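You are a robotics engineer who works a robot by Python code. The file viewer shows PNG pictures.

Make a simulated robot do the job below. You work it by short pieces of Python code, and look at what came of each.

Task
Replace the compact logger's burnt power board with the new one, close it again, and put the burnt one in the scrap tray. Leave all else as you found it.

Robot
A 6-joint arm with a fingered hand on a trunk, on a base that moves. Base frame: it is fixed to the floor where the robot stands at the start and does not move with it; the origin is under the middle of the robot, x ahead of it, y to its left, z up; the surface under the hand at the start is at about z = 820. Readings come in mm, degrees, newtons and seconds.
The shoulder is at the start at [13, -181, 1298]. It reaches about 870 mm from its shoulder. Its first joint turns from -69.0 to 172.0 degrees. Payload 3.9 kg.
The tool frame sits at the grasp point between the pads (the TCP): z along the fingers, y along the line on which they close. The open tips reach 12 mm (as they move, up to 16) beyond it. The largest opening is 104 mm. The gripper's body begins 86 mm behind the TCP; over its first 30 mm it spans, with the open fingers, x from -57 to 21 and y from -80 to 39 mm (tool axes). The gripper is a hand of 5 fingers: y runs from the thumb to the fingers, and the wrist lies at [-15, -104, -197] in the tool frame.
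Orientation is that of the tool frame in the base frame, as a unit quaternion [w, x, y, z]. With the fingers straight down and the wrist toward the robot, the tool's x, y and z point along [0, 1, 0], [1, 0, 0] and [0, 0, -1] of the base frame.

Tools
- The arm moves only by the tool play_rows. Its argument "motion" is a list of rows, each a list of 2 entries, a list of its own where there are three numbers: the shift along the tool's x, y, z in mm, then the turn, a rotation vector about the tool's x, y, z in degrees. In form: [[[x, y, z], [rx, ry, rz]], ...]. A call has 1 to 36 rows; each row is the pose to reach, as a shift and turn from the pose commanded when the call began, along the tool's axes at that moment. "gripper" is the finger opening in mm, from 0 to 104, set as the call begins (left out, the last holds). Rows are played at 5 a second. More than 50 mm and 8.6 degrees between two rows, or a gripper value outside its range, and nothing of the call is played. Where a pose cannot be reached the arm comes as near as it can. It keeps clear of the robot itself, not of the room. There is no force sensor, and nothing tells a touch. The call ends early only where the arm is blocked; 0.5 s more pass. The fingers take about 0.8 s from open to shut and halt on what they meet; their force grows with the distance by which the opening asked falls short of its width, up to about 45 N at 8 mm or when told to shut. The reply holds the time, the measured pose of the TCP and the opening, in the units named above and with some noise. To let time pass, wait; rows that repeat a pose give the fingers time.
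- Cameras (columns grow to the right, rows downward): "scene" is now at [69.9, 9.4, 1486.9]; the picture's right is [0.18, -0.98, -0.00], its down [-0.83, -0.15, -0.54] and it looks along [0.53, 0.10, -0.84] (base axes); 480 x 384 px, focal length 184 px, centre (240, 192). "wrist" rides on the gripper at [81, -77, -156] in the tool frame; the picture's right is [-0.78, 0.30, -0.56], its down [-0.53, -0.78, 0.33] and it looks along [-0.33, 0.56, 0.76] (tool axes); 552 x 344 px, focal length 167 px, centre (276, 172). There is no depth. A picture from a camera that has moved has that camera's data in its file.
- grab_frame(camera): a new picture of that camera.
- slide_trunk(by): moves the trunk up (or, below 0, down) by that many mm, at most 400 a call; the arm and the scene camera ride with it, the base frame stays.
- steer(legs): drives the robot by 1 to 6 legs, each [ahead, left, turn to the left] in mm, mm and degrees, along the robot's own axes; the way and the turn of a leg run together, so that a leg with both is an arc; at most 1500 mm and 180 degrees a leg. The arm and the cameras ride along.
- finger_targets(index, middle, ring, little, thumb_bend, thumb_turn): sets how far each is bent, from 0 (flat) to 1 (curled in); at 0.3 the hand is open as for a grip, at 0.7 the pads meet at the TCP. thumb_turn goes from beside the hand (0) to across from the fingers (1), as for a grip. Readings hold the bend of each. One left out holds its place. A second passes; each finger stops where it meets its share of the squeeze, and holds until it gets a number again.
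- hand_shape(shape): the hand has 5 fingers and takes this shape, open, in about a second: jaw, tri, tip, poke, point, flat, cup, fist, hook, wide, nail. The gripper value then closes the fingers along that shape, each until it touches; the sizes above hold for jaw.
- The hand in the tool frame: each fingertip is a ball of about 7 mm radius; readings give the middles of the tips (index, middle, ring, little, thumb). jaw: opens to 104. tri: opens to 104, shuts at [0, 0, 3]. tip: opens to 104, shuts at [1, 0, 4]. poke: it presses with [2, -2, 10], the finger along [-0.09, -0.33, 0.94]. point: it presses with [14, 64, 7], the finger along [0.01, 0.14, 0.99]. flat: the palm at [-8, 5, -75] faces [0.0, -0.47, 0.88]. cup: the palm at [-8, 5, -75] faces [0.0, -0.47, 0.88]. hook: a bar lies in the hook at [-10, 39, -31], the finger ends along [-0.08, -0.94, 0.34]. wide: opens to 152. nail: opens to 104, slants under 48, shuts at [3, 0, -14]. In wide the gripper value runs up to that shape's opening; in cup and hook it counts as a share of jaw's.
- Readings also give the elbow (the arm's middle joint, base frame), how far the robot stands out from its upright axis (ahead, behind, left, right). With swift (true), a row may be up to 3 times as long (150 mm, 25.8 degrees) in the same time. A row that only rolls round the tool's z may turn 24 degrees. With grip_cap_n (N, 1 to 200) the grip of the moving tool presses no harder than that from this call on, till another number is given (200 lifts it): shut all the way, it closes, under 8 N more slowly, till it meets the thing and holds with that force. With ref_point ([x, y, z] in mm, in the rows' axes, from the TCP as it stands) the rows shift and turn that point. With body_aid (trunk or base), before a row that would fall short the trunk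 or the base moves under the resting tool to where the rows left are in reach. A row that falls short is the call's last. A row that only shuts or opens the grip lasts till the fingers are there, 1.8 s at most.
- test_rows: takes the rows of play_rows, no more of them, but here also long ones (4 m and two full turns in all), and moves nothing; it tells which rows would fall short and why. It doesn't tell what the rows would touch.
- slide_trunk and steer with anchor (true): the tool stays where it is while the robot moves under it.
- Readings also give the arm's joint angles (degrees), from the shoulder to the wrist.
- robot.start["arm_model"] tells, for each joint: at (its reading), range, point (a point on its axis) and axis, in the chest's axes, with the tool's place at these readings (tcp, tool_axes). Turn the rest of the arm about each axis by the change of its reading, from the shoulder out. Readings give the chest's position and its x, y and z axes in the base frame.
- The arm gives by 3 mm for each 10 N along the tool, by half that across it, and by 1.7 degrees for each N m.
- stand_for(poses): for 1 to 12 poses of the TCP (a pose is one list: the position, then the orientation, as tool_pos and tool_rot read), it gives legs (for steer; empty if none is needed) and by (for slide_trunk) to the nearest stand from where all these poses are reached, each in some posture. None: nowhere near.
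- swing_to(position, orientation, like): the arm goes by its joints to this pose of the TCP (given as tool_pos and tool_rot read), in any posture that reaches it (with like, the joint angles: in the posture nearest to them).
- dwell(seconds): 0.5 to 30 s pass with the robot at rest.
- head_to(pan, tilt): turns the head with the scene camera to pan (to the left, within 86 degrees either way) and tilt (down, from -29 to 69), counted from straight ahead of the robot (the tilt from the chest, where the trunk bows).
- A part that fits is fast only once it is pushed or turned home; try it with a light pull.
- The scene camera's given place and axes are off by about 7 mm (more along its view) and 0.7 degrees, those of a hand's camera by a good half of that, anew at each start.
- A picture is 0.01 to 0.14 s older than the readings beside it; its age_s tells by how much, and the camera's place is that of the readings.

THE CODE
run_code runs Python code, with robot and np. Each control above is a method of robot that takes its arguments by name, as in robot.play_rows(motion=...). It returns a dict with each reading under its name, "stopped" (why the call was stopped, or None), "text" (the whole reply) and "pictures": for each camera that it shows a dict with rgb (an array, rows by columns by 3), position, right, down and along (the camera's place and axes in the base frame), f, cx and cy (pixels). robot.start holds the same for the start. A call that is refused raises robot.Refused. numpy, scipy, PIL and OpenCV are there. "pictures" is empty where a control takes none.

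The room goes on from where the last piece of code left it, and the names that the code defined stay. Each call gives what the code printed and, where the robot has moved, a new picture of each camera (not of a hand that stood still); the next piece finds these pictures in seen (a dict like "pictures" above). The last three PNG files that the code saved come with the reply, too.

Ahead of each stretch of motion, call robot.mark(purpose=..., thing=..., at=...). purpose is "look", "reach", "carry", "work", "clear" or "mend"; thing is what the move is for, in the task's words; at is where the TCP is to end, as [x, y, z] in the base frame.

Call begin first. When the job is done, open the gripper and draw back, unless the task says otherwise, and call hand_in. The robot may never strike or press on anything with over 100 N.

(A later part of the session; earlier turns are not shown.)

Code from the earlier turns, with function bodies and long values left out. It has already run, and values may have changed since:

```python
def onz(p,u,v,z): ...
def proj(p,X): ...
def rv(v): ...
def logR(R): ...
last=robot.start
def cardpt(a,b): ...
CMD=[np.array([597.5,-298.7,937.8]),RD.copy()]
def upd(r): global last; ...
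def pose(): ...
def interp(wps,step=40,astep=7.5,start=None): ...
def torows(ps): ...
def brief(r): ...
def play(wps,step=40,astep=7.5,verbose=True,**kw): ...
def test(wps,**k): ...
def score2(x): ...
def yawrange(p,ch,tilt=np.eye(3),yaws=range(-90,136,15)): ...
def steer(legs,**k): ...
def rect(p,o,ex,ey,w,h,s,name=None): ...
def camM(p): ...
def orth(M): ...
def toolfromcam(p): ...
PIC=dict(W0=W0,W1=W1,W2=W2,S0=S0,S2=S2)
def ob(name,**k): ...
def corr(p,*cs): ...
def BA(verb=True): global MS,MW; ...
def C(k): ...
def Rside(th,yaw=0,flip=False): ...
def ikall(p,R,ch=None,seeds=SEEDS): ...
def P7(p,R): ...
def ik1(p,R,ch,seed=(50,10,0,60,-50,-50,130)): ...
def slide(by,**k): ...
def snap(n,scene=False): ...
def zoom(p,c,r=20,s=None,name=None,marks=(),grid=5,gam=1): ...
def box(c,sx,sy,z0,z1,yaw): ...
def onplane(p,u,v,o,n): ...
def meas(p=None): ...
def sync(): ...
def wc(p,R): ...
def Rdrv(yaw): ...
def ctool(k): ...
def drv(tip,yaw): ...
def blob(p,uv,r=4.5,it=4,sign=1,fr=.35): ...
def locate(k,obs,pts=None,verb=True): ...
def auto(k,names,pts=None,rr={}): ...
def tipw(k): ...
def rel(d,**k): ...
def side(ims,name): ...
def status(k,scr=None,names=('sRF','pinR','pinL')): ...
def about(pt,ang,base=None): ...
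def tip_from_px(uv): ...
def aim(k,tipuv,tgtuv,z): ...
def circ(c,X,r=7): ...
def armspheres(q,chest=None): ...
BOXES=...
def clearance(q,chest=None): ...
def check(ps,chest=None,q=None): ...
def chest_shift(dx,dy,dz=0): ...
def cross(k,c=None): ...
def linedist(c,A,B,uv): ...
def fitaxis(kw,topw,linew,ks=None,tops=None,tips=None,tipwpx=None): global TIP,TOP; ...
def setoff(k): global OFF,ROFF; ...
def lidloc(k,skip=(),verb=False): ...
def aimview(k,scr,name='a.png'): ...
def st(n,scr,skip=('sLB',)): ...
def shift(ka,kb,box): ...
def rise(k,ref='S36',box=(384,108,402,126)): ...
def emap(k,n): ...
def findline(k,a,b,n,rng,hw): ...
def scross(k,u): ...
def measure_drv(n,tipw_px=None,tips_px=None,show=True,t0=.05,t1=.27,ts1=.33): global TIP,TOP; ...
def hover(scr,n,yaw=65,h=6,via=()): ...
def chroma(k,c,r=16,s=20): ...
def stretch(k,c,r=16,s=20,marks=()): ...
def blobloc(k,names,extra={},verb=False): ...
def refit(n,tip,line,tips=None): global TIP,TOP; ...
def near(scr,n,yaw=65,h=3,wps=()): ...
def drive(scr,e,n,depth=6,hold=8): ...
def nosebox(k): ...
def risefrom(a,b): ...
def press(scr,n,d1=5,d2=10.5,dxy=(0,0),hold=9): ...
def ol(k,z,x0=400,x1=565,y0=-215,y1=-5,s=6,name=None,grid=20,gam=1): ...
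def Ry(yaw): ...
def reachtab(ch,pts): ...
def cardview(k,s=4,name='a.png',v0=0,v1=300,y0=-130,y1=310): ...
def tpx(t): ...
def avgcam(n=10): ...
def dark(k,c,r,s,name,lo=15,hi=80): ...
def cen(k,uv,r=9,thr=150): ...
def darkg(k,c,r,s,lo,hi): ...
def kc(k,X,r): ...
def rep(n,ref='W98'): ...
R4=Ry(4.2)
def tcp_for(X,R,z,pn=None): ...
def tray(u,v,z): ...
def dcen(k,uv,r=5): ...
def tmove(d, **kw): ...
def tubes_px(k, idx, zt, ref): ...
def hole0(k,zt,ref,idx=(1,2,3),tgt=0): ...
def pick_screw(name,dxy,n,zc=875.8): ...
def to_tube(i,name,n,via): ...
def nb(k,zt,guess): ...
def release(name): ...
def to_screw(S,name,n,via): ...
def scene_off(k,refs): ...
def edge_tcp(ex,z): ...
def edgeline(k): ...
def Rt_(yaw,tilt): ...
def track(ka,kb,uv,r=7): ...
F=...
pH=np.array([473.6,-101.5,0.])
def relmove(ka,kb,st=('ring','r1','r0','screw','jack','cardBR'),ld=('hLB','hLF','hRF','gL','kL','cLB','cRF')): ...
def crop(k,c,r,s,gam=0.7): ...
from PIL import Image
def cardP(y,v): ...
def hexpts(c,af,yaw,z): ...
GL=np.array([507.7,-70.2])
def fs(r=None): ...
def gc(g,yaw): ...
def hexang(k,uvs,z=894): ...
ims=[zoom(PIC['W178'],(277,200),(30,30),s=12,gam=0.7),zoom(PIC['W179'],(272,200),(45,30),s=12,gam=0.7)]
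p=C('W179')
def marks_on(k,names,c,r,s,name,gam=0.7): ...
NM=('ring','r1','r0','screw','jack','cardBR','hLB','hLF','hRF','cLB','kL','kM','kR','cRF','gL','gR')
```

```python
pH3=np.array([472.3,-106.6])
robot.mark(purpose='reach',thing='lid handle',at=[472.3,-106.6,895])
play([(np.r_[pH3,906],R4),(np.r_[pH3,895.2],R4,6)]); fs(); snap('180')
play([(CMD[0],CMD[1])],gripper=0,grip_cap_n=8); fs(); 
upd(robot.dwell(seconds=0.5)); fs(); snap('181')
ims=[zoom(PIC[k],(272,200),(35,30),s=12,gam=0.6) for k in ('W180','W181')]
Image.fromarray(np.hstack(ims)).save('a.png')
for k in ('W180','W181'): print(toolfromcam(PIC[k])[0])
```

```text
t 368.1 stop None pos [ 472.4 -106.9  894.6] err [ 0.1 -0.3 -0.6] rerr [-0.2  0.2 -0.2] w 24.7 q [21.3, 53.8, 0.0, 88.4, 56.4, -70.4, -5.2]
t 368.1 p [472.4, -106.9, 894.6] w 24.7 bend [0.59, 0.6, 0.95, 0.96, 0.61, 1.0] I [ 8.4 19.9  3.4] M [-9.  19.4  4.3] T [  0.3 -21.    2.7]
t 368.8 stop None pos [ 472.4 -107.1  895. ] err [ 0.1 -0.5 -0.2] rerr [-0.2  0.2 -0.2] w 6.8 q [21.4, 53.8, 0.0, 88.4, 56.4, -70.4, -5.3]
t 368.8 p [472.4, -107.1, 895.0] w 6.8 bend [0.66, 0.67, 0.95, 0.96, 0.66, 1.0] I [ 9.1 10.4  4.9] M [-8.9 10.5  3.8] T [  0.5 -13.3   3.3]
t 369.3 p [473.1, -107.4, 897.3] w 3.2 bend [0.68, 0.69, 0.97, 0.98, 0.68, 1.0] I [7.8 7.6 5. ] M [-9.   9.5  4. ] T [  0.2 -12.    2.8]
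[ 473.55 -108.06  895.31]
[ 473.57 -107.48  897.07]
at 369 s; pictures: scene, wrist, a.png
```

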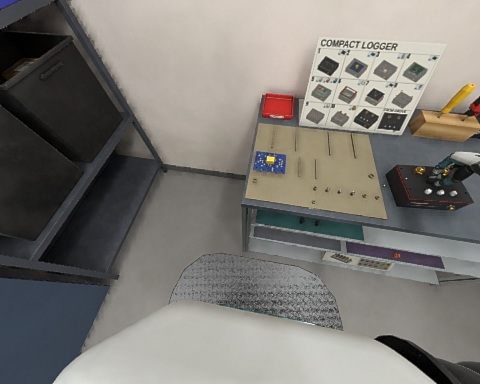

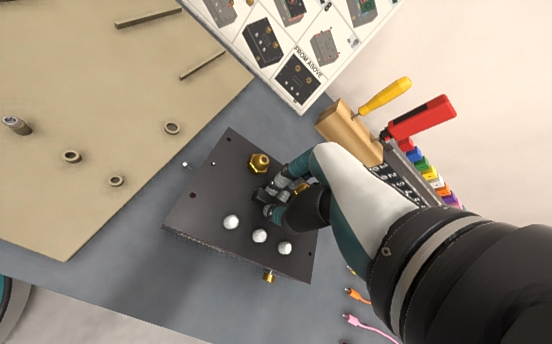

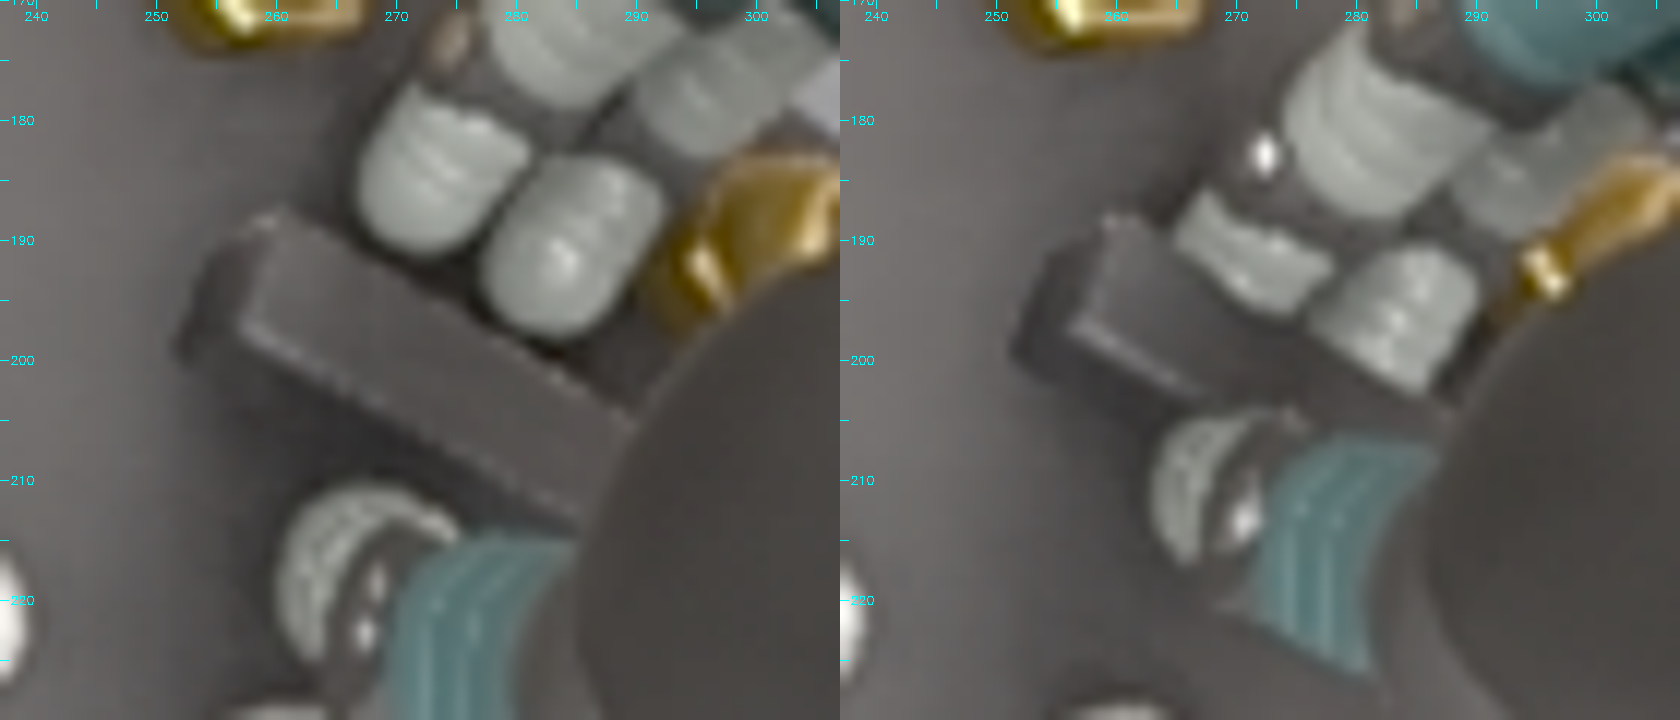

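```python
for uv in [(260.5,188),(288,204),(256.3,197),(267,203)]: print(np.round(tray(*uv,-0.3),1))
ST4=('ring','r1','r0','screw','jack','cardBR'); LD4=('hLB','hLF','kL','kM','kR','hRF','cLB')
for n in LD4+('jack','gL','gR','hRB','cRF'): F[n]=tuple(np.array(F[n],float)+[-3,0.6,0])
robot.mark(purpose='carry',thing='lid',at=[472.3,-106.6,930])
for i,dz in enumerate((3,3)):
    play([(CMD[0]+[0,0,dz],CMD[1])],verbose=False); fs(); k='18%d'%(2+i); snap(k); relmove('W181','W'+k,st=ST4,ld=LD4)
ims=[zoom(PIC[k],(272,200),(30,30),s=9,gam=0.6) for k in ('W181','W182','W183')]
Image.fromarray(np.hstack(ims)).save('a.png')
```

```text
[23.1  4.9 -0.3]
[-18.5   6.1  -0.3]
[23.5 -7.4 -0.3]
[ 8.8 -7.1 -0.3]
t 370.1 p [473.4, -107.0, 897.9] w 2.8 bend [0.69, 0.69, 1.0, 1.0, 0.68, 1.0] I [9.  7.2 3.8] M [-8.4  8.1  4.2] T [ -0.3 -11.3   3. ]
W181 W182 static [ 0.24 -0.13 -4.23  0.22 -0.01  0.05] 0.07 lid [ 0.22  0.04 -3.97 -0.05 -0.25  0.02] 0.18
t 370.7 p [473.2, -108.2, 899.2] w 2.6 bend [0.69, 0.69, 1.0, 1.0, 0.68, 1.0] I [9.  7.3 4.4] M [-8.4  8.1  4.2] T [ -0.3 -11.3   3. ]
W181 W183 static [ 0.21 -0.18 -4.88  0.01 -0.18  0.  ] 0.05 lid [ 0.1  -0.2  -4.59 -0.06 -0.02 -0.06] 0.23
at 371 s; pictures: scene, wrist, a.png
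```

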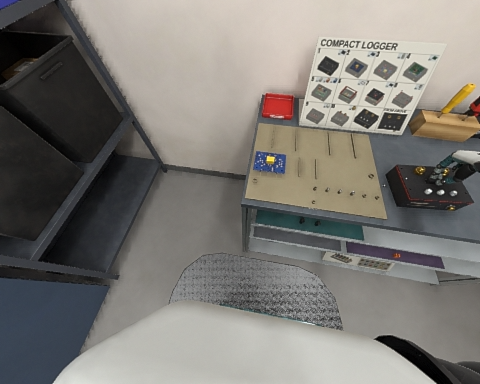

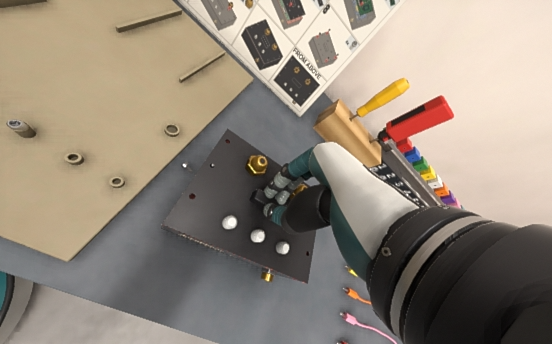

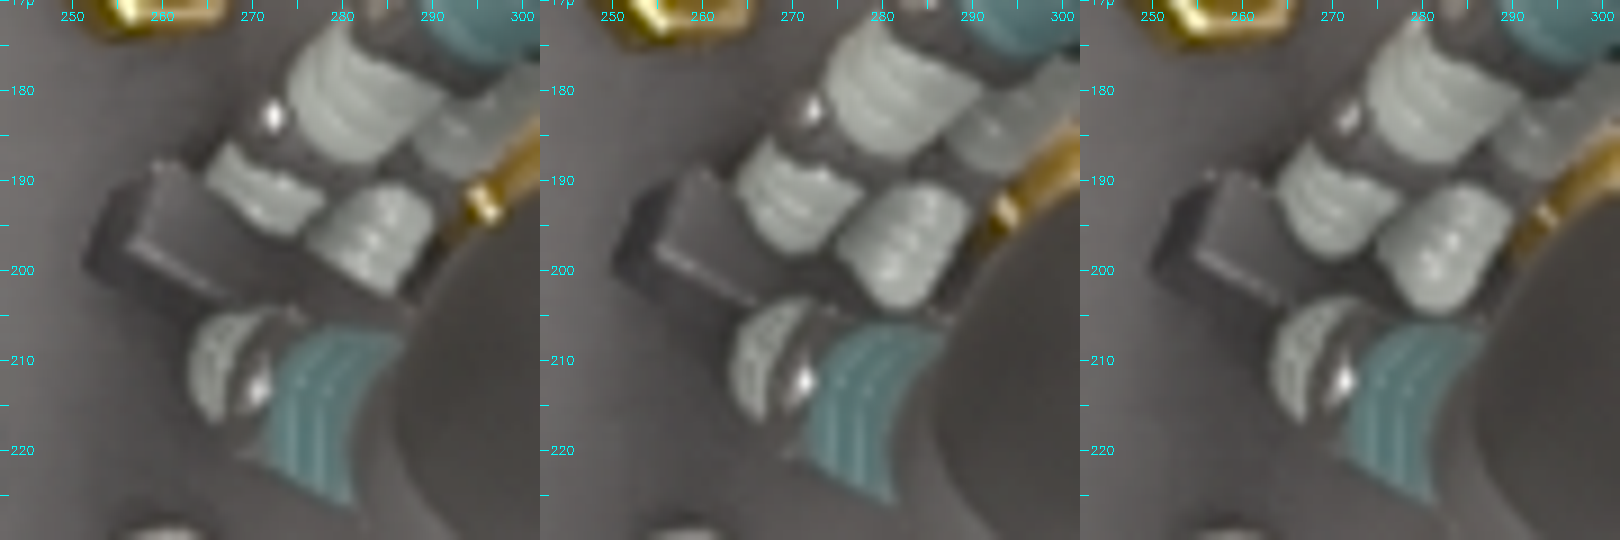

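```python
relmove('W180','W181',st=ST4,ld=LD4)
def pullstep(dz,k,ref,**kw):
    play([(CMD[0]+[0,0,dz],CMD[1])],verbose=False,**kw); fs(); snap(k); print('cmd z',CMD[0][2]); return relmove(ref,'W'+k,st=ST4,ld=LD4)
pullstep(0,'184','W180',gripper=0,grip_cap_n=18)
pullstep(2.5,'185','W180')
ims=[zoom(PIC[k],(272,200),(30,30),s=9,gam=0.6) for k in ('W183','W184','W185')]
Image.fromarray(np.hstack(ims)).save('a.png')
```

```text
W180 W181 static [-0.29  0.16 -0.2   0.01 -0.05  0.  ] 0.12 lid [-0.03  0.09 -0.53 -0.02 -0.12  0.07] 0.15
clock: 371.9
tool_pos: [474.1, -106.9, 907.5]
tool_rot: [0.0, 0.682, 0.732, -0.001]
width: 0.0
shape: tri
bend: [0.74, 0.74, 1.0, 1.0, 0.81, 1.0]
fingertips: [[5.7, -4.8, -0.5], [-9.6, -2.7, -2.3], [-25.0, -4.5, -64.9], [-37.4, -5.9, -70.0], [0.0, 11.8, -5.9]]
joint angles: [22.0, 54.6, 0.0, 89.2, 56.9, -71.2, -4.6]
elbow: [76.0, -37.3, 1028.1]
joints allow a turn about the tool's z of: [150.0, -60.0]
trunk travel left (down, up): [-310.0, 147.0]
robot x, y, heading: [-39.8, 411.0, 0.1]
stands out: [558.0, 286.0, 284.0, 584.0]
chest position: [-53.4, 409.5, 1205.8]
chest axes: [[0.9982, 0.0045, -0.0594], [-0.0043, 1.0, 0.0036], [0.0594, -0.0033, 0.9982]]
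head pan, tilt: [10.1, 56.9]
stopped in row 1: the arm was blocked; the commanded pose is now the measured one
t 371.9 p [474.1, -106.9, 907.5] w 0.0 bend [0.74, 0.74, 1.0, 1.0, 0.81, 1.0] I [ 5.7 -4.8 -0.5] M [-9.6 -2.7 -2.3] T [ 0.  11.8 -5.9]
cmd z 901.2
W180 W184 static [ -2.91  -0.77 -11.31   0.15   0.03  -0.07] 0.2 lid [ -2.52  -0.61 -11.57  -0.24  -0.39  -0.07] 0.43
t 373.4 p [474.7, -106.8, 909.9] w 0.0 bend [0.73, 0.74, 1.0, 1.0, 0.77, 1.0] I [ 7.6 -6.1  1.3] M [-8.1 -4.7 -0.5] T [ 1.5 12.6 -5. ]
cmd z 903.7
W180 W185 static [ -1.4   -0.05 -13.97   0.22   0.03  -0.04] 0.19 lid [ -0.99   0.08 -14.14  -0.19  -0.12  -0.12] 0.41
at 374 s; pictures: scene, wrist, a.png
```

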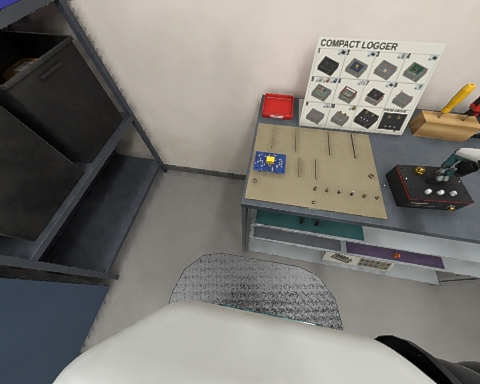

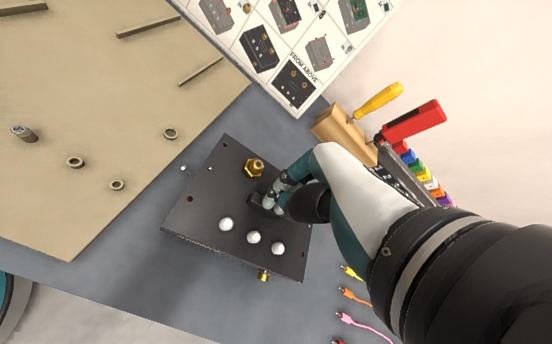

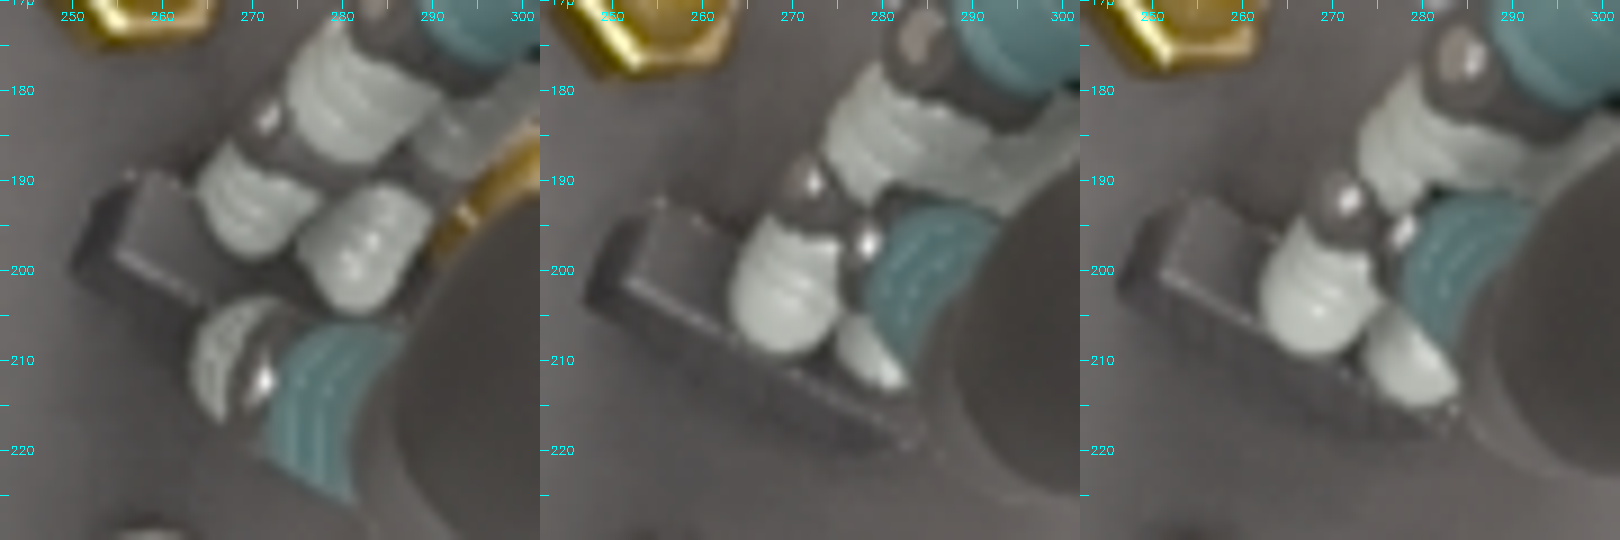

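```python
sync(); print(CMD[0])
robot.mark(purpose='mend',thing='lid handle',at=[472.3,-106.6,896])
play([(np.r_[pH3,914],R4),(np.r_[pH3,914.5],R4)],gripper=22,grip_cap_n=8); fs()
if last['width']<19: upd(robot.dwell(seconds=0.5)); fs()
play([(np.r_[pH3,896.0],R4,8)]); fs(); snap('186'); relmove('W180','W186',st=ST4,ld=LD4)
play([(CMD[0],CMD[1])],gripper=0,grip_cap_n=8,verbose=False); fs()
for i in range(3):
    upd(robot.dwell(seconds=0.5)); fs(); snap('187'); relmove('W186','W187',st=ST4,ld=LD4)
ims=[zoom(PIC[k],(272,200),(30,30),s=12,gam=0.6) for k in ('W186','W187')]
Image.fromarray(np.hstack(ims)).save('a.png')
```

```text
[ 474.24 -107.55  909.24]
t 374.6 stop None pos [ 470.9 -106.9  914.5] err [-1.4 -0.3  0. ] rerr [-0.2  0.1 -0.1] w 18.8 q [21.8, 55.7, 0.0, 90.4, 57.6, -71.7, -3.5]
t 374.6 p [470.9, -106.9, 914.5] w 18.8 bend [0.63, 0.62, 0.95, 0.96, 0.62, 1.0] I [ 9.6 16.1  3.9] M [-8.8 17.8  4.1] T [  0.2 -15.8   2.4]
t 375.1 p [470.8, -106.9, 914.4] w 22.0 bend [0.61, 0.62, 0.95, 0.96, 0.62, 1.0] I [ 7.9 17.9  4.7] M [-8.8 17.8  4.1] T [  0.1 -19.    2.8]
t 376.2 stop None pos [ 472.2 -107.   896. ] err [-0.1 -0.4  0. ] rerr [-0.2  0.2 -0.1] w 22.2 q [21.0, 54.1, 0.0, 89.0, 56.5, -70.1, -4.8]
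t 376.2 p [472.2, -107.0, 896.0] w 22.2 bend [0.61, 0.62, 0.95, 0.96, 0.62, 1.0] I [ 7.9 17.9  4.7] M [-8.8 17.8  4.1] T [  0.1 -19.    2.8]
W180 W186 static [-0.2  -0.5  -1.07  0.03  0.06  0.02] 0.09 lid [-0.06 -0.66 -1.34  0.03 -0.01  0.08] 0.12
t 377.3 p [473.5, -107.1, 898.5] w 7.9 bend [0.7, 0.7, 0.96, 0.98, 0.65, 1.0] I [9.  7.2 3.4] M [-9.4  8.2  3.1] T [  0.1 -12.1   2.3]
t 377.8 p [472.8, -107.7, 898.5] w 7.9 bend [0.7, 0.7, 0.99, 1.0, 0.66, 1.0] I [9.  7.2 3.4] M [-8.8  8.2  2.7] T [  0.1 -12.1   2.3]
W186 W187 static [-0.37  0.21 -2.6   0.13  0.22 -0.02] 0.28 lid [-0.43  0.45 -2.34 -0.02  0.03 -0.  ] 0.19
t 378.3 p [472.6, -107.6, 896.5] w 8.2 bend [0.7, 0.7, 1.0, 1.0, 0.66, 1.0] I [9.  7.2 3.4] M [-8.8  8.2  2.7] T [ -0.3 -10.8   1.6]
W186 W187 static [ 0.14  0.1  -1.54  0.12  0.02 -0.01] 0.16 lid [ 0.15  0.34 -1.38  0.03  0.04 -0.03] 0.12
t 378.8 p [472.6, -107.1, 898.8] w 8.2 bend [0.7, 0.7, 1.0, 1.0, 0.66, 1.0] I [9.  7.2 3.4] M [-8.8  8.2  2.7] T [ -0.3 -10.8   1.6]
W186 W187 static [-0.31  0.41 -1.82  0.08  0.22 -0.  ] 0.22 lid [-0.38  0.54 -1.79 -0.01  0.2  -0.06] 0.13
at 379 s; pictures: scene, wrist, a.png
```

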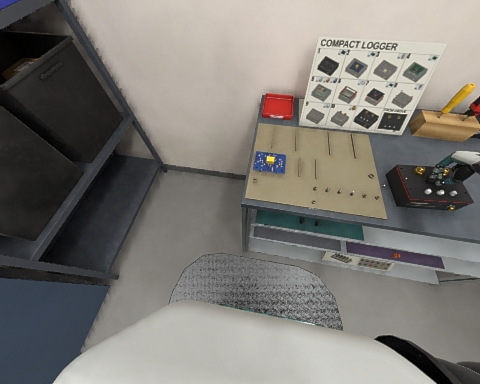

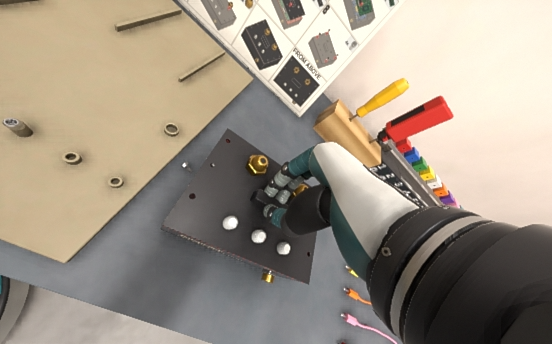

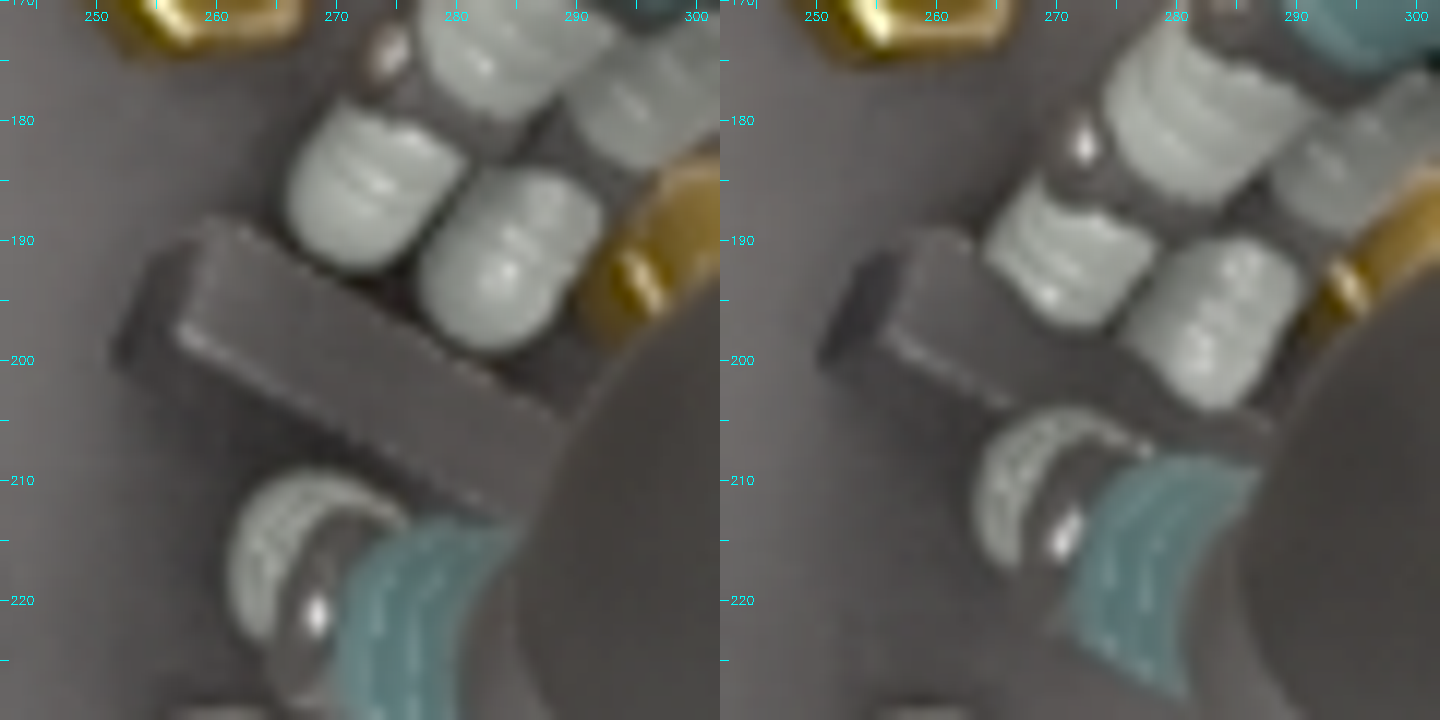

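```python
pullstep(4,'188','W186')
upd(robot.dwell(seconds=0.5)); fs(); snap('189'); relmove('W186','W189',st=ST4,ld=LD4)
ims=[zoom(PIC[k],(272,200),(30,30),s=9,gam=0.6) for k in ('W187','W188','W189')]
Image.fromarray(np.hstack(ims)).save('a.png')
```

```text
t 379.5 p [472.4, -106.7, 906.8] w 7.6 bend [0.71, 0.7, 1.0, 1.0, 0.66, 1.0] I [7.9 4.7 2.9] M [-9.4  7.7  2.7] T [ 0.1 -7.3  1.4]
cmd z 900.0
W186 W188 static [ -0.25   0.28 -10.46   0.33   0.25   0.  ] 0.16 lid [ -0.03   0.56 -10.42   0.     0.09  -0.02] 0.27
t 380.0 p [473.6, -106.0, 907.3] w 5.7 bend [0.71, 0.7, 1.0, 1.0, 0.75, 1.0] I [7.9 3.3 2.5] M [-8.9  7.3  2.7] T [ 1.5 -2.5  0.4]
W186 W189 static [ -1.13  -0.82 -11.78   0.25   0.53   0.02] 0.18 lid [ -1.09  -0.65 -11.64  -0.12   0.28  -0.13] 0.34
at 380 s; pictures: scene, wrist, a.png
```

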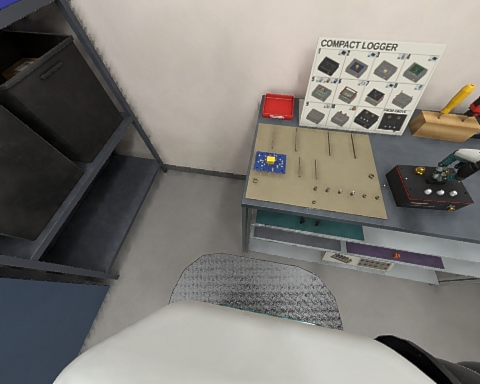

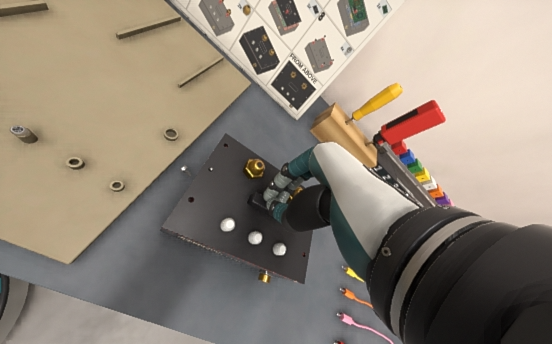

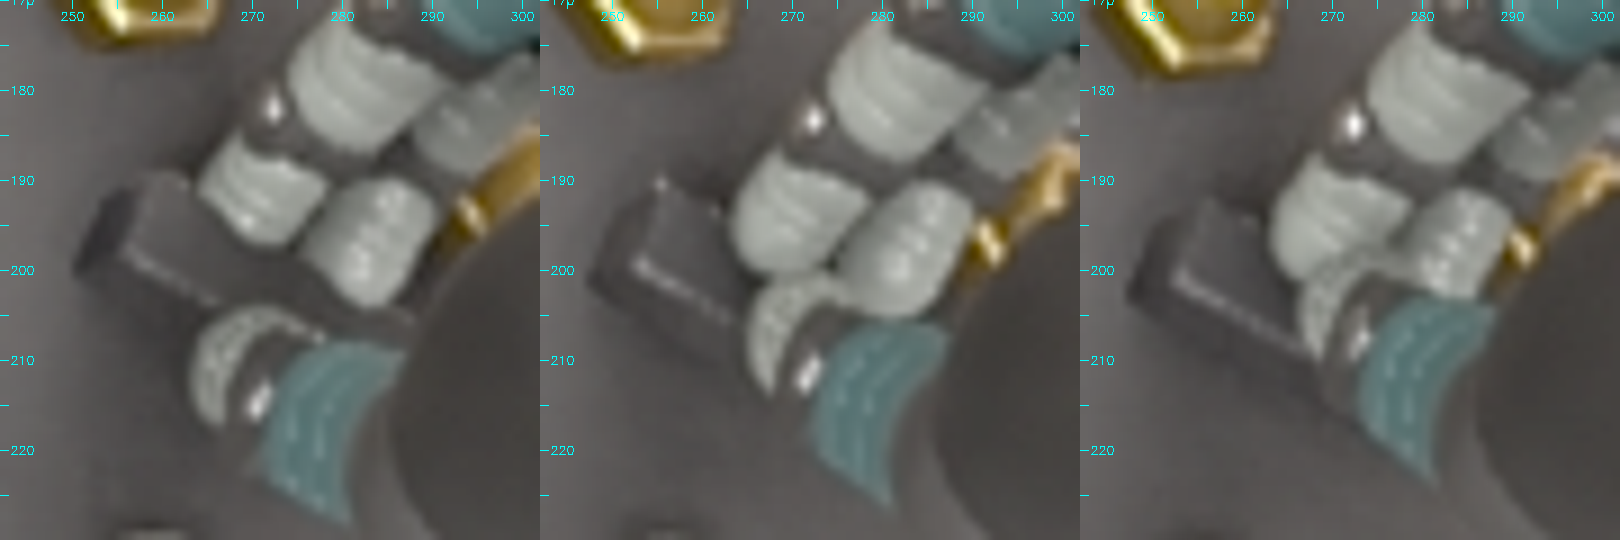

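```python
robot.mark(purpose='mend',thing='lid',at=[511,-141.5,896])
play([(CMD[0]+[0,0,8],CMD[1])],gripper=34); fs(); snap('190'); relmove('W186','W190',st=ST4,ld=LD4); print(CMD[0])
```

```text
t 380.8 stop None pos [ 473.1 -107.6  906.8] err [ 0.8 -1.  -1.2] rerr [-0.2  0.2 -0.1] w 27.5 q [21.8, 54.9, 0.0, 89.6, 57.1, -71.2, -4.2]
t 380.8 p [473.1, -107.6, 906.8] w 27.5 bend [0.57, 0.58, 0.96, 0.97, 0.58, 1.0] I [ 9.2 23.   4.3] M [-9.4 23.2  4. ] T [ -0.1 -24.7   2.6]
W186 W190 static [ -0.24   0.68 -11.21   0.11  -0.12  -0.04] 0.2 lid [  0.05   0.88 -10.99  -0.2   -0.24  -0.01] 0.26
[ 472.3 -106.6  908. ]
at 381 s; pictures: scene, wrist
```

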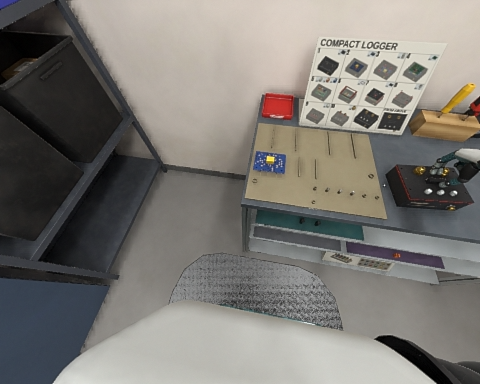

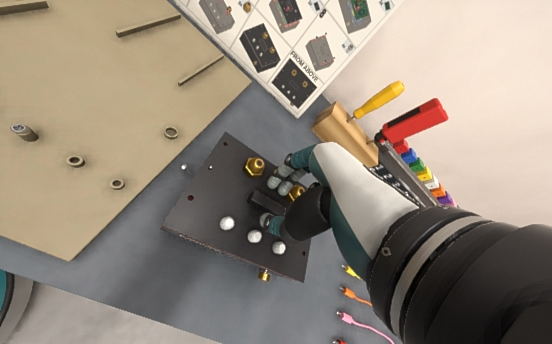

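```python
robot.mark(purpose='mend',thing='lid handle',at=[472.3,-106.6,896])
play([(np.r_[pH3,895.6],R4,6)],gripper=20,grip_cap_n=200); fs(); snap('191')
play([(CMD[0],CMD[1])],gripper=9,verbose=False); fs()
for i in range(2):
    upd(robot.dwell(seconds=0.5)); fs(); snap('192'); relmove('W191','W192',st=ST4,ld=LD4)
ims=[zoom(PIC[k],(272,200),(30,30),s=12,gam=0.6) for k in ('W191','W192')]
Image.fromarray(np.hstack(ims)).save('a.png')
```

```text
t 382.1 stop None pos [ 471.3 -107.6  898. ] err [-1.  -1.   2.4] rerr [-0.1 -0.2 -0.2] w 17.0 q [20.7, 54.5, 0.0, 89.2, 56.7, -69.8, -4.6]
t 382.1 p [471.3, -107.6, 898.0] w 17.0 bend [0.7, 0.69, 0.98, 0.99, 0.64, 1.0] I [8.  9.9 2. ] M [-8.9 11.1  1. ] T [  1.5 -10.2   0.1]
t 383.1 p [475.7, -109.0, 906.6] w 7.3 bend [0.67, 0.71, 0.97, 0.98, 0.72, 1.0] I [ 8.8 11.6  3.9] M [-9.9  7.1  1.6] T [-0.1  2.3 -1.2]
t 383.8 p [473.8, -108.3, 905.0] w 9.0 bend [0.66, 0.66, 0.95, 0.96, 0.66, 1.0] I [ 8.7 12.1  3.9] M [-9.5 12.2  4. ] T [  0.  -15.    3.9]
W191 W192 static [-2.69  1.58 -6.28  0.22  0.2  -0.06] 0.09 lid [-3.43  1.83 -5.82  0.02 -0.19  0.01] 0.29
t 384.3 p [472.9, -109.2, 906.4] w 9.4 bend [0.66, 0.66, 0.95, 0.96, 0.66, 1.0] I [ 8.7 12.1  3.9] M [-9.5 12.2  4. ] T [  0.3 -13.4   2.7]
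W191 W192 static [-1.94  1.17 -8.95  0.19  0.15 -0.06] 0.14 lid [-2.28  1.08 -8.83  0.15  0.16 -0.01] 0.37
at 384 s; pictures: scene, wrist, a.png
```

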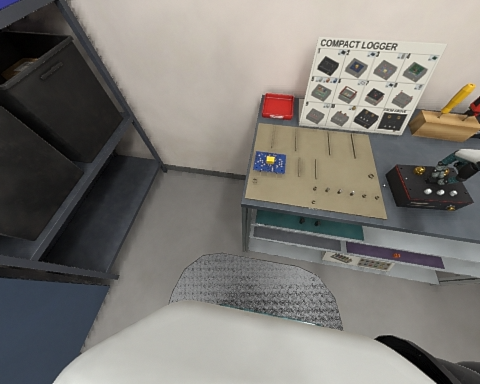

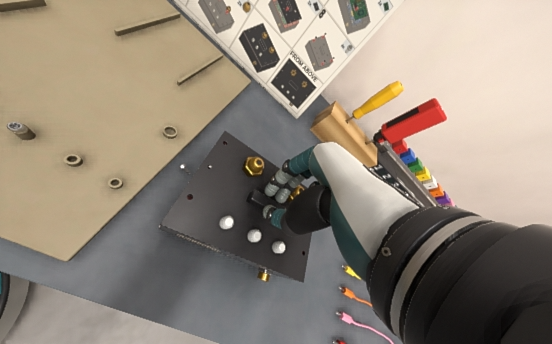

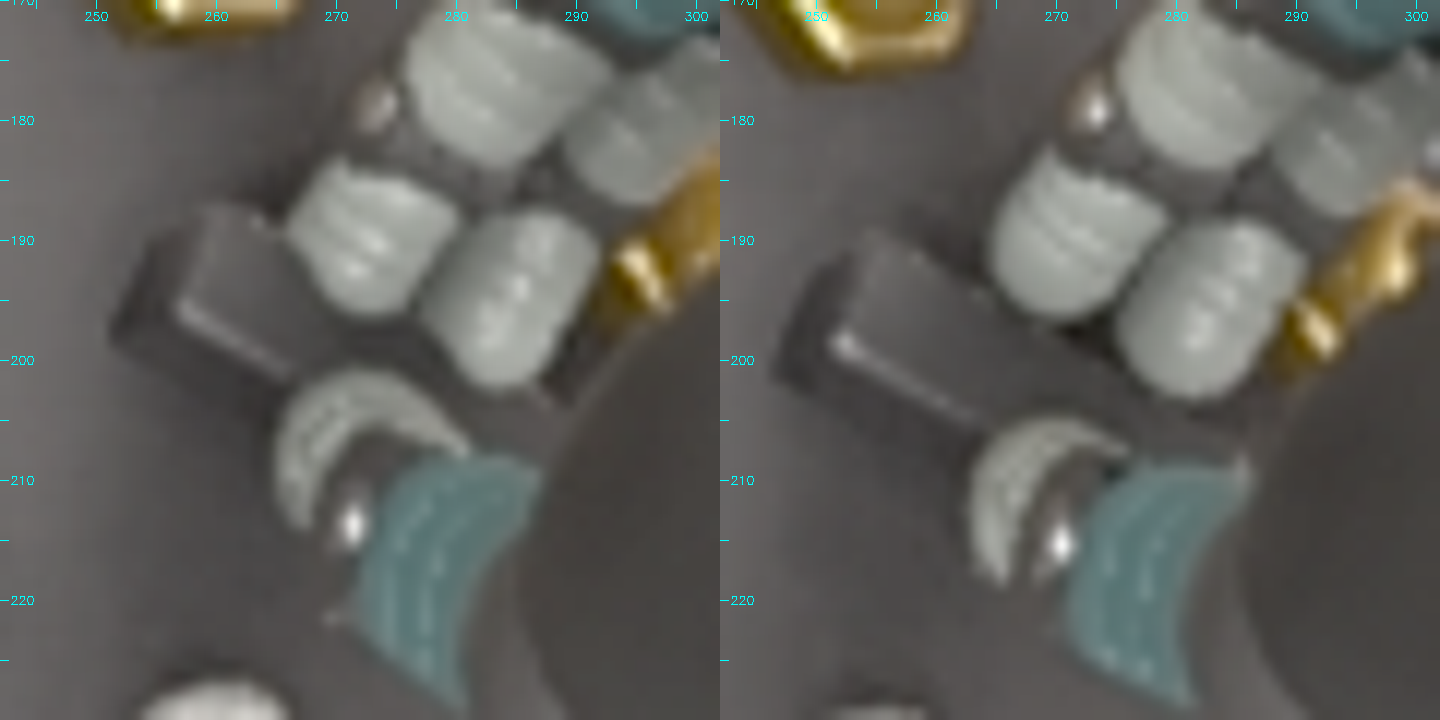

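```python
print(last['text'][-200:])
play([(CMD[0]+[0,0,4],CMD[1])],gripper=26); fs()
upd(robot.dwell(seconds=0.5)); fs(); snap('193'); relmove('W186','W193',st=ST4,ld=LD4); print(CMD[0])
```

```text
stands out: [564.0, 286.0, 284.0, 585.0]
chest position: [-53.8, 409.9, 1206.4]
chest axes: [[0.9982, 0.0046, -0.0591], [-0.0044, 1.0, 0.0039], [0.0592, -0.0036, 0.9982]]
head pan, tilt: [10.1, 56.9]
t 385.7 stop None pos [ 472.9 -108.9  909. ] err [ 0.6 -2.3  9.4] rerr [-0.3 -0.3 -0.1] w 23.9 q [21.4, 55.4, 0.0, 89.7, 57.3, -70.6, -4.2]
t 385.7 p [472.9, -108.9, 909.0] w 23.9 bend [0.6, 0.6, 0.95, 0.96, 0.61, 1.0] I [ 8.  19.8  4.6] M [-8.9 19.9  3.9] T [  0.3 -20.7   2.8]
t 386.2 p [473.0, -108.7, 909.0] w 23.9 bend [0.6, 0.6, 0.95, 0.96, 0.61, 1.0] I [ 8.  19.8  4.6] M [-8.9 19.9  3.9] T [  0.3 -20.7   2.8]
W186 W193 static [ 2.91  3.7   2.42 -3.2   3.32  0.5 ] 2.0 lid [  0.36   2.37 -12.64   0.01   0.14  -0.03] 0.37
[ 472.3 -106.6  899.6]
at 386 s; pictures: scene, wrist
```

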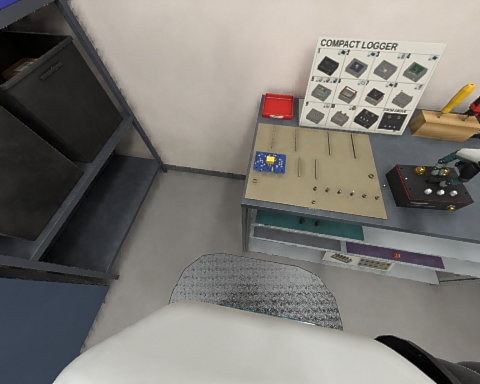

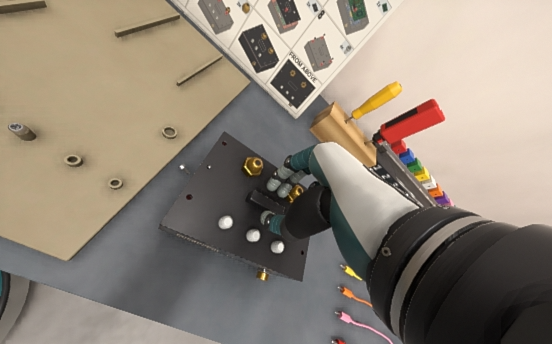

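```python
sync(); CMD[1]=R4.copy() if np.linalg.norm(logR(CMD[1]@R4.T))<0.7 else CMD[1]
CMD[0]=np.array([472.9,-108.2,909.2])
play([(np.r_[pH3,897.5],R4,6)]); fs(); snap('194'); relmove('W186','W194',st=ST4,ld=LD4)
for i,g in enumerate((18,14,11)):
    play([(CMD[0],CMD[1])],gripper=g,verbose=False); upd(robot.dwell(seconds=0.5)); print('g',g); fs(); snap('195'+'abc'[i]); a,b=relmove('W194','W195'+'abc'[i],st=ST4,ld=LD4)
    if a[2]<-2.5: break
ims=[zoom(PIC[k],(272,200),(24,26),s=9,gam=0.6) for k in ('W194','W195a','W195b','W195c') if k in PIC]
Image.fromarray(np.hstack(ims)).save('a.png')
```

```text
t 386.9 stop None pos [ 473.  -107.2  897.4] err [ 0.7 -0.6 -0.1] rerr [-0.2 -0.3 -0.2] w 23.9 q [20.5, 54.6, 0.0, 89.3, 56.8, -69.5, -4.6]
t 386.9 p [473.0, -107.2, 897.4] w 23.9 bend [0.6, 0.6, 0.95, 0.96, 0.61, 1.0] I [ 8.  19.8  4.6] M [-8.9 19.9  3.9] T [  0.3 -20.7   2.8]
W186 W194 static [ 0.35  1.03 -1.36  0.12  0.26  0.02] 0.2 lid [ 0.69  1.08 -1.3  -0.09  0.02 -0.04] 0.23
g 18
t 388.5 p [472.9, -107.3, 897.5] w 18.1 bend [0.63, 0.63, 0.95, 0.96, 0.63, 1.0] I [10.  15.1  4.1] M [-9.3 16.   2.5] T [ -0.1 -17.5   2.9]
W194 W195a static [-0.08  0.2   0.06  0.03 -0.04 -0.03] 0.07 lid [0.54 0.23 0.02 0.14 0.19 0.06] 0.18
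g 14
t 389.8 p [473.7, -109.6, 906.1] w 12.7 bend [0.66, 0.66, 0.97, 0.98, 0.65, 1.0] I [ 9.5 12.4  4.2] M [-9.4 12.5  2.6] T [ 0.6 -3.6 -1. ]
W194 W195b static [-0.79  2.19 -8.42  0.31  0.44  0.07] 0.14 lid [-0.61  2.4  -8.36  0.12  0.48  0.06] 0.16
at 390 s; pictures: scene, wrist, a.png
```

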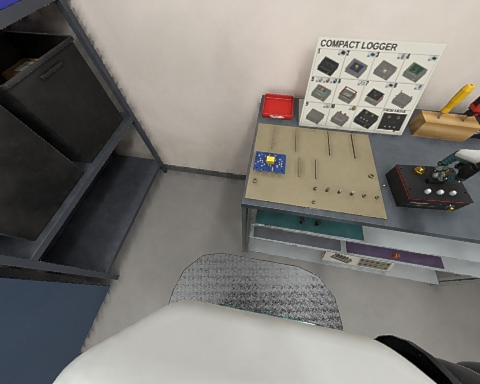

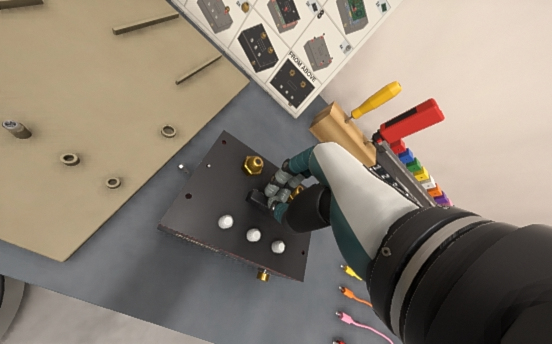

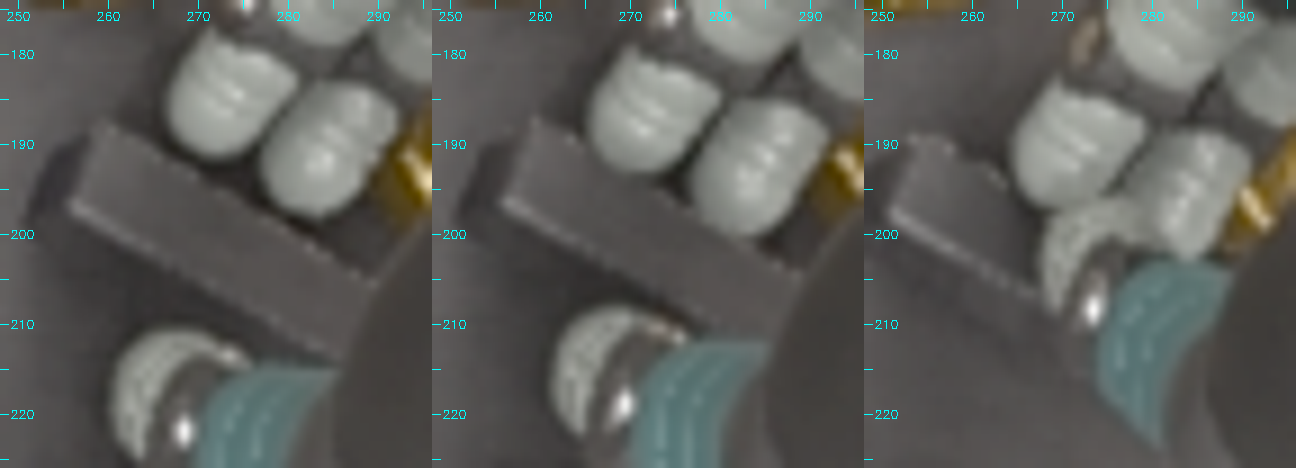

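```python
robot.mark(purpose='clear',thing='lid handle',at=[473,-107,922])
play([(CMD[0]+[0,0,10],CMD[1]),(CMD[0]+[0,0,24],CMD[1])],gripper=36); fs(); snap('196',True)
print(CMD[0])
def Rtx(yaw,t): return Ry(yaw)@rv([t,0,0])
for nm,g,yaw in (('gL',(505,-70.3),-110),('gR',(511,-142),-48)):
    for t in (0,-10,10):
        R=Rtx(yaw,t); off=np.array(g)-[472.7,-109.4]
        ps=[(np.r_[g,896.],R),(np.r_[g,940.],R),(np.r_[np.array([660,128])+off,900.],R),(np.r_[np.array([660,128])+off,850.],R)]
        print(nm,t,'y axis z',round(R[2,1],2),check(ps[:2]),check(ps))
```

```text
t 390.7 stop None pos [ 473.1 -108.7  921.2] err [ 0.8 -2.1 -0.3] rerr [-0.3 -0.3 -0.2] w 34.6 q [22.0, 56.3, 0.0, 90.7, 58.0, -71.7, -3.3]
t 390.7 p [473.1, -108.7, 921.2] w 34.6 bend [0.56, 0.56, 0.95, 0.96, 0.56, 1.0] I [ 9.  25.5  4.1] M [-8.4 24.6  3.8] T [  0.1 -27.2   2.8]
[ 472.3 -106.6  921.5]
gL 0 y axis z 0.0 (0.0, 4.8, [56, 17, 55, -28, -110, 87], (63, 'logger', 13)) (78.4, 2.0, [75, -7, 4, -36, -81, 122], (63, 'logger', 13))
gL -10 y axis z 0.17 (0.0, 7.7, [55, 14, 51, -40, -107, 88], (59, 'logger', 13)) (91.0, 0.6, [74, -9, 3, -44, -83, 124], (59, 'logger', 13))
gL 10 y axis z -0.17 (0.0, 2.2, [56, 21, 57, -16, -113, 87], (64, 'logger', 13)) (67.0, 2.2, [76, -5, 6, -27, -79, 119], (64, 'logger', 13))
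gR 0 y axis z 0.0 (0.0, 29.0, [40, 36, 77, 9, -86, 35], (63, 'logger', 13)) (13.4, 2.6, [74, 2, 5, -33, -51, 62], (63, 'logger', 13))
gR -10 y axis z 0.17 (0.0, 36.2, [32, 37, 85, 3, -79, 41], (59, 'logger', 13)) (0.0, 4.5, [70, 0, 7, -47, -48, 72], (59, 'logger', 13))
gR 10 y axis z -0.17 (0.0, 23.7, [49, 35, 65, 12, -91, 30], (64, 'logger', 13)) (30.2, 4.7, [75, 3, 7, -22, -56, 54], (64, 'logger', 13))
at 391 s; pictures: scene, wrist
```

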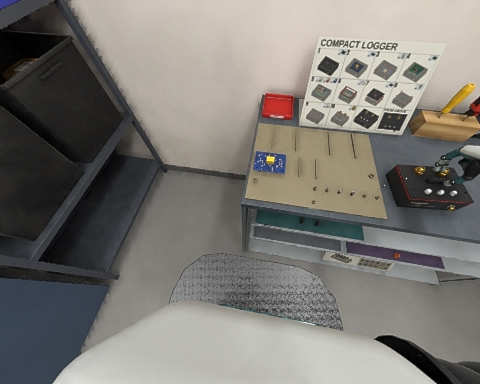

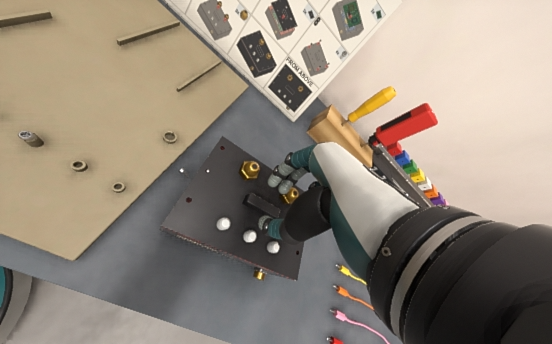

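```python
print(BOXES)
ol('S196',827,x0=330,x1=760,y0=0,y1=490,s=2.4,name='a.png',grid=50)
ol('W196',827,x0=330,x1=760,y0=0,y1=300,s=2.4,name='b.png',grid=50)
```

```text
{'bench': ([320, -1000, 700], [930, 485, 826]), 'logger': ([412, -205, 820], [548, -12, 906]), 'block': ([750, -357, 820], [832, -165, 889]), 'yellow': ([780, -235, 880], [812, -203, 1016]), 'wall': ([925, -1000, 0], [1200, 1000, 2000])}
at 391 s; pictures: a.png, b.png
```

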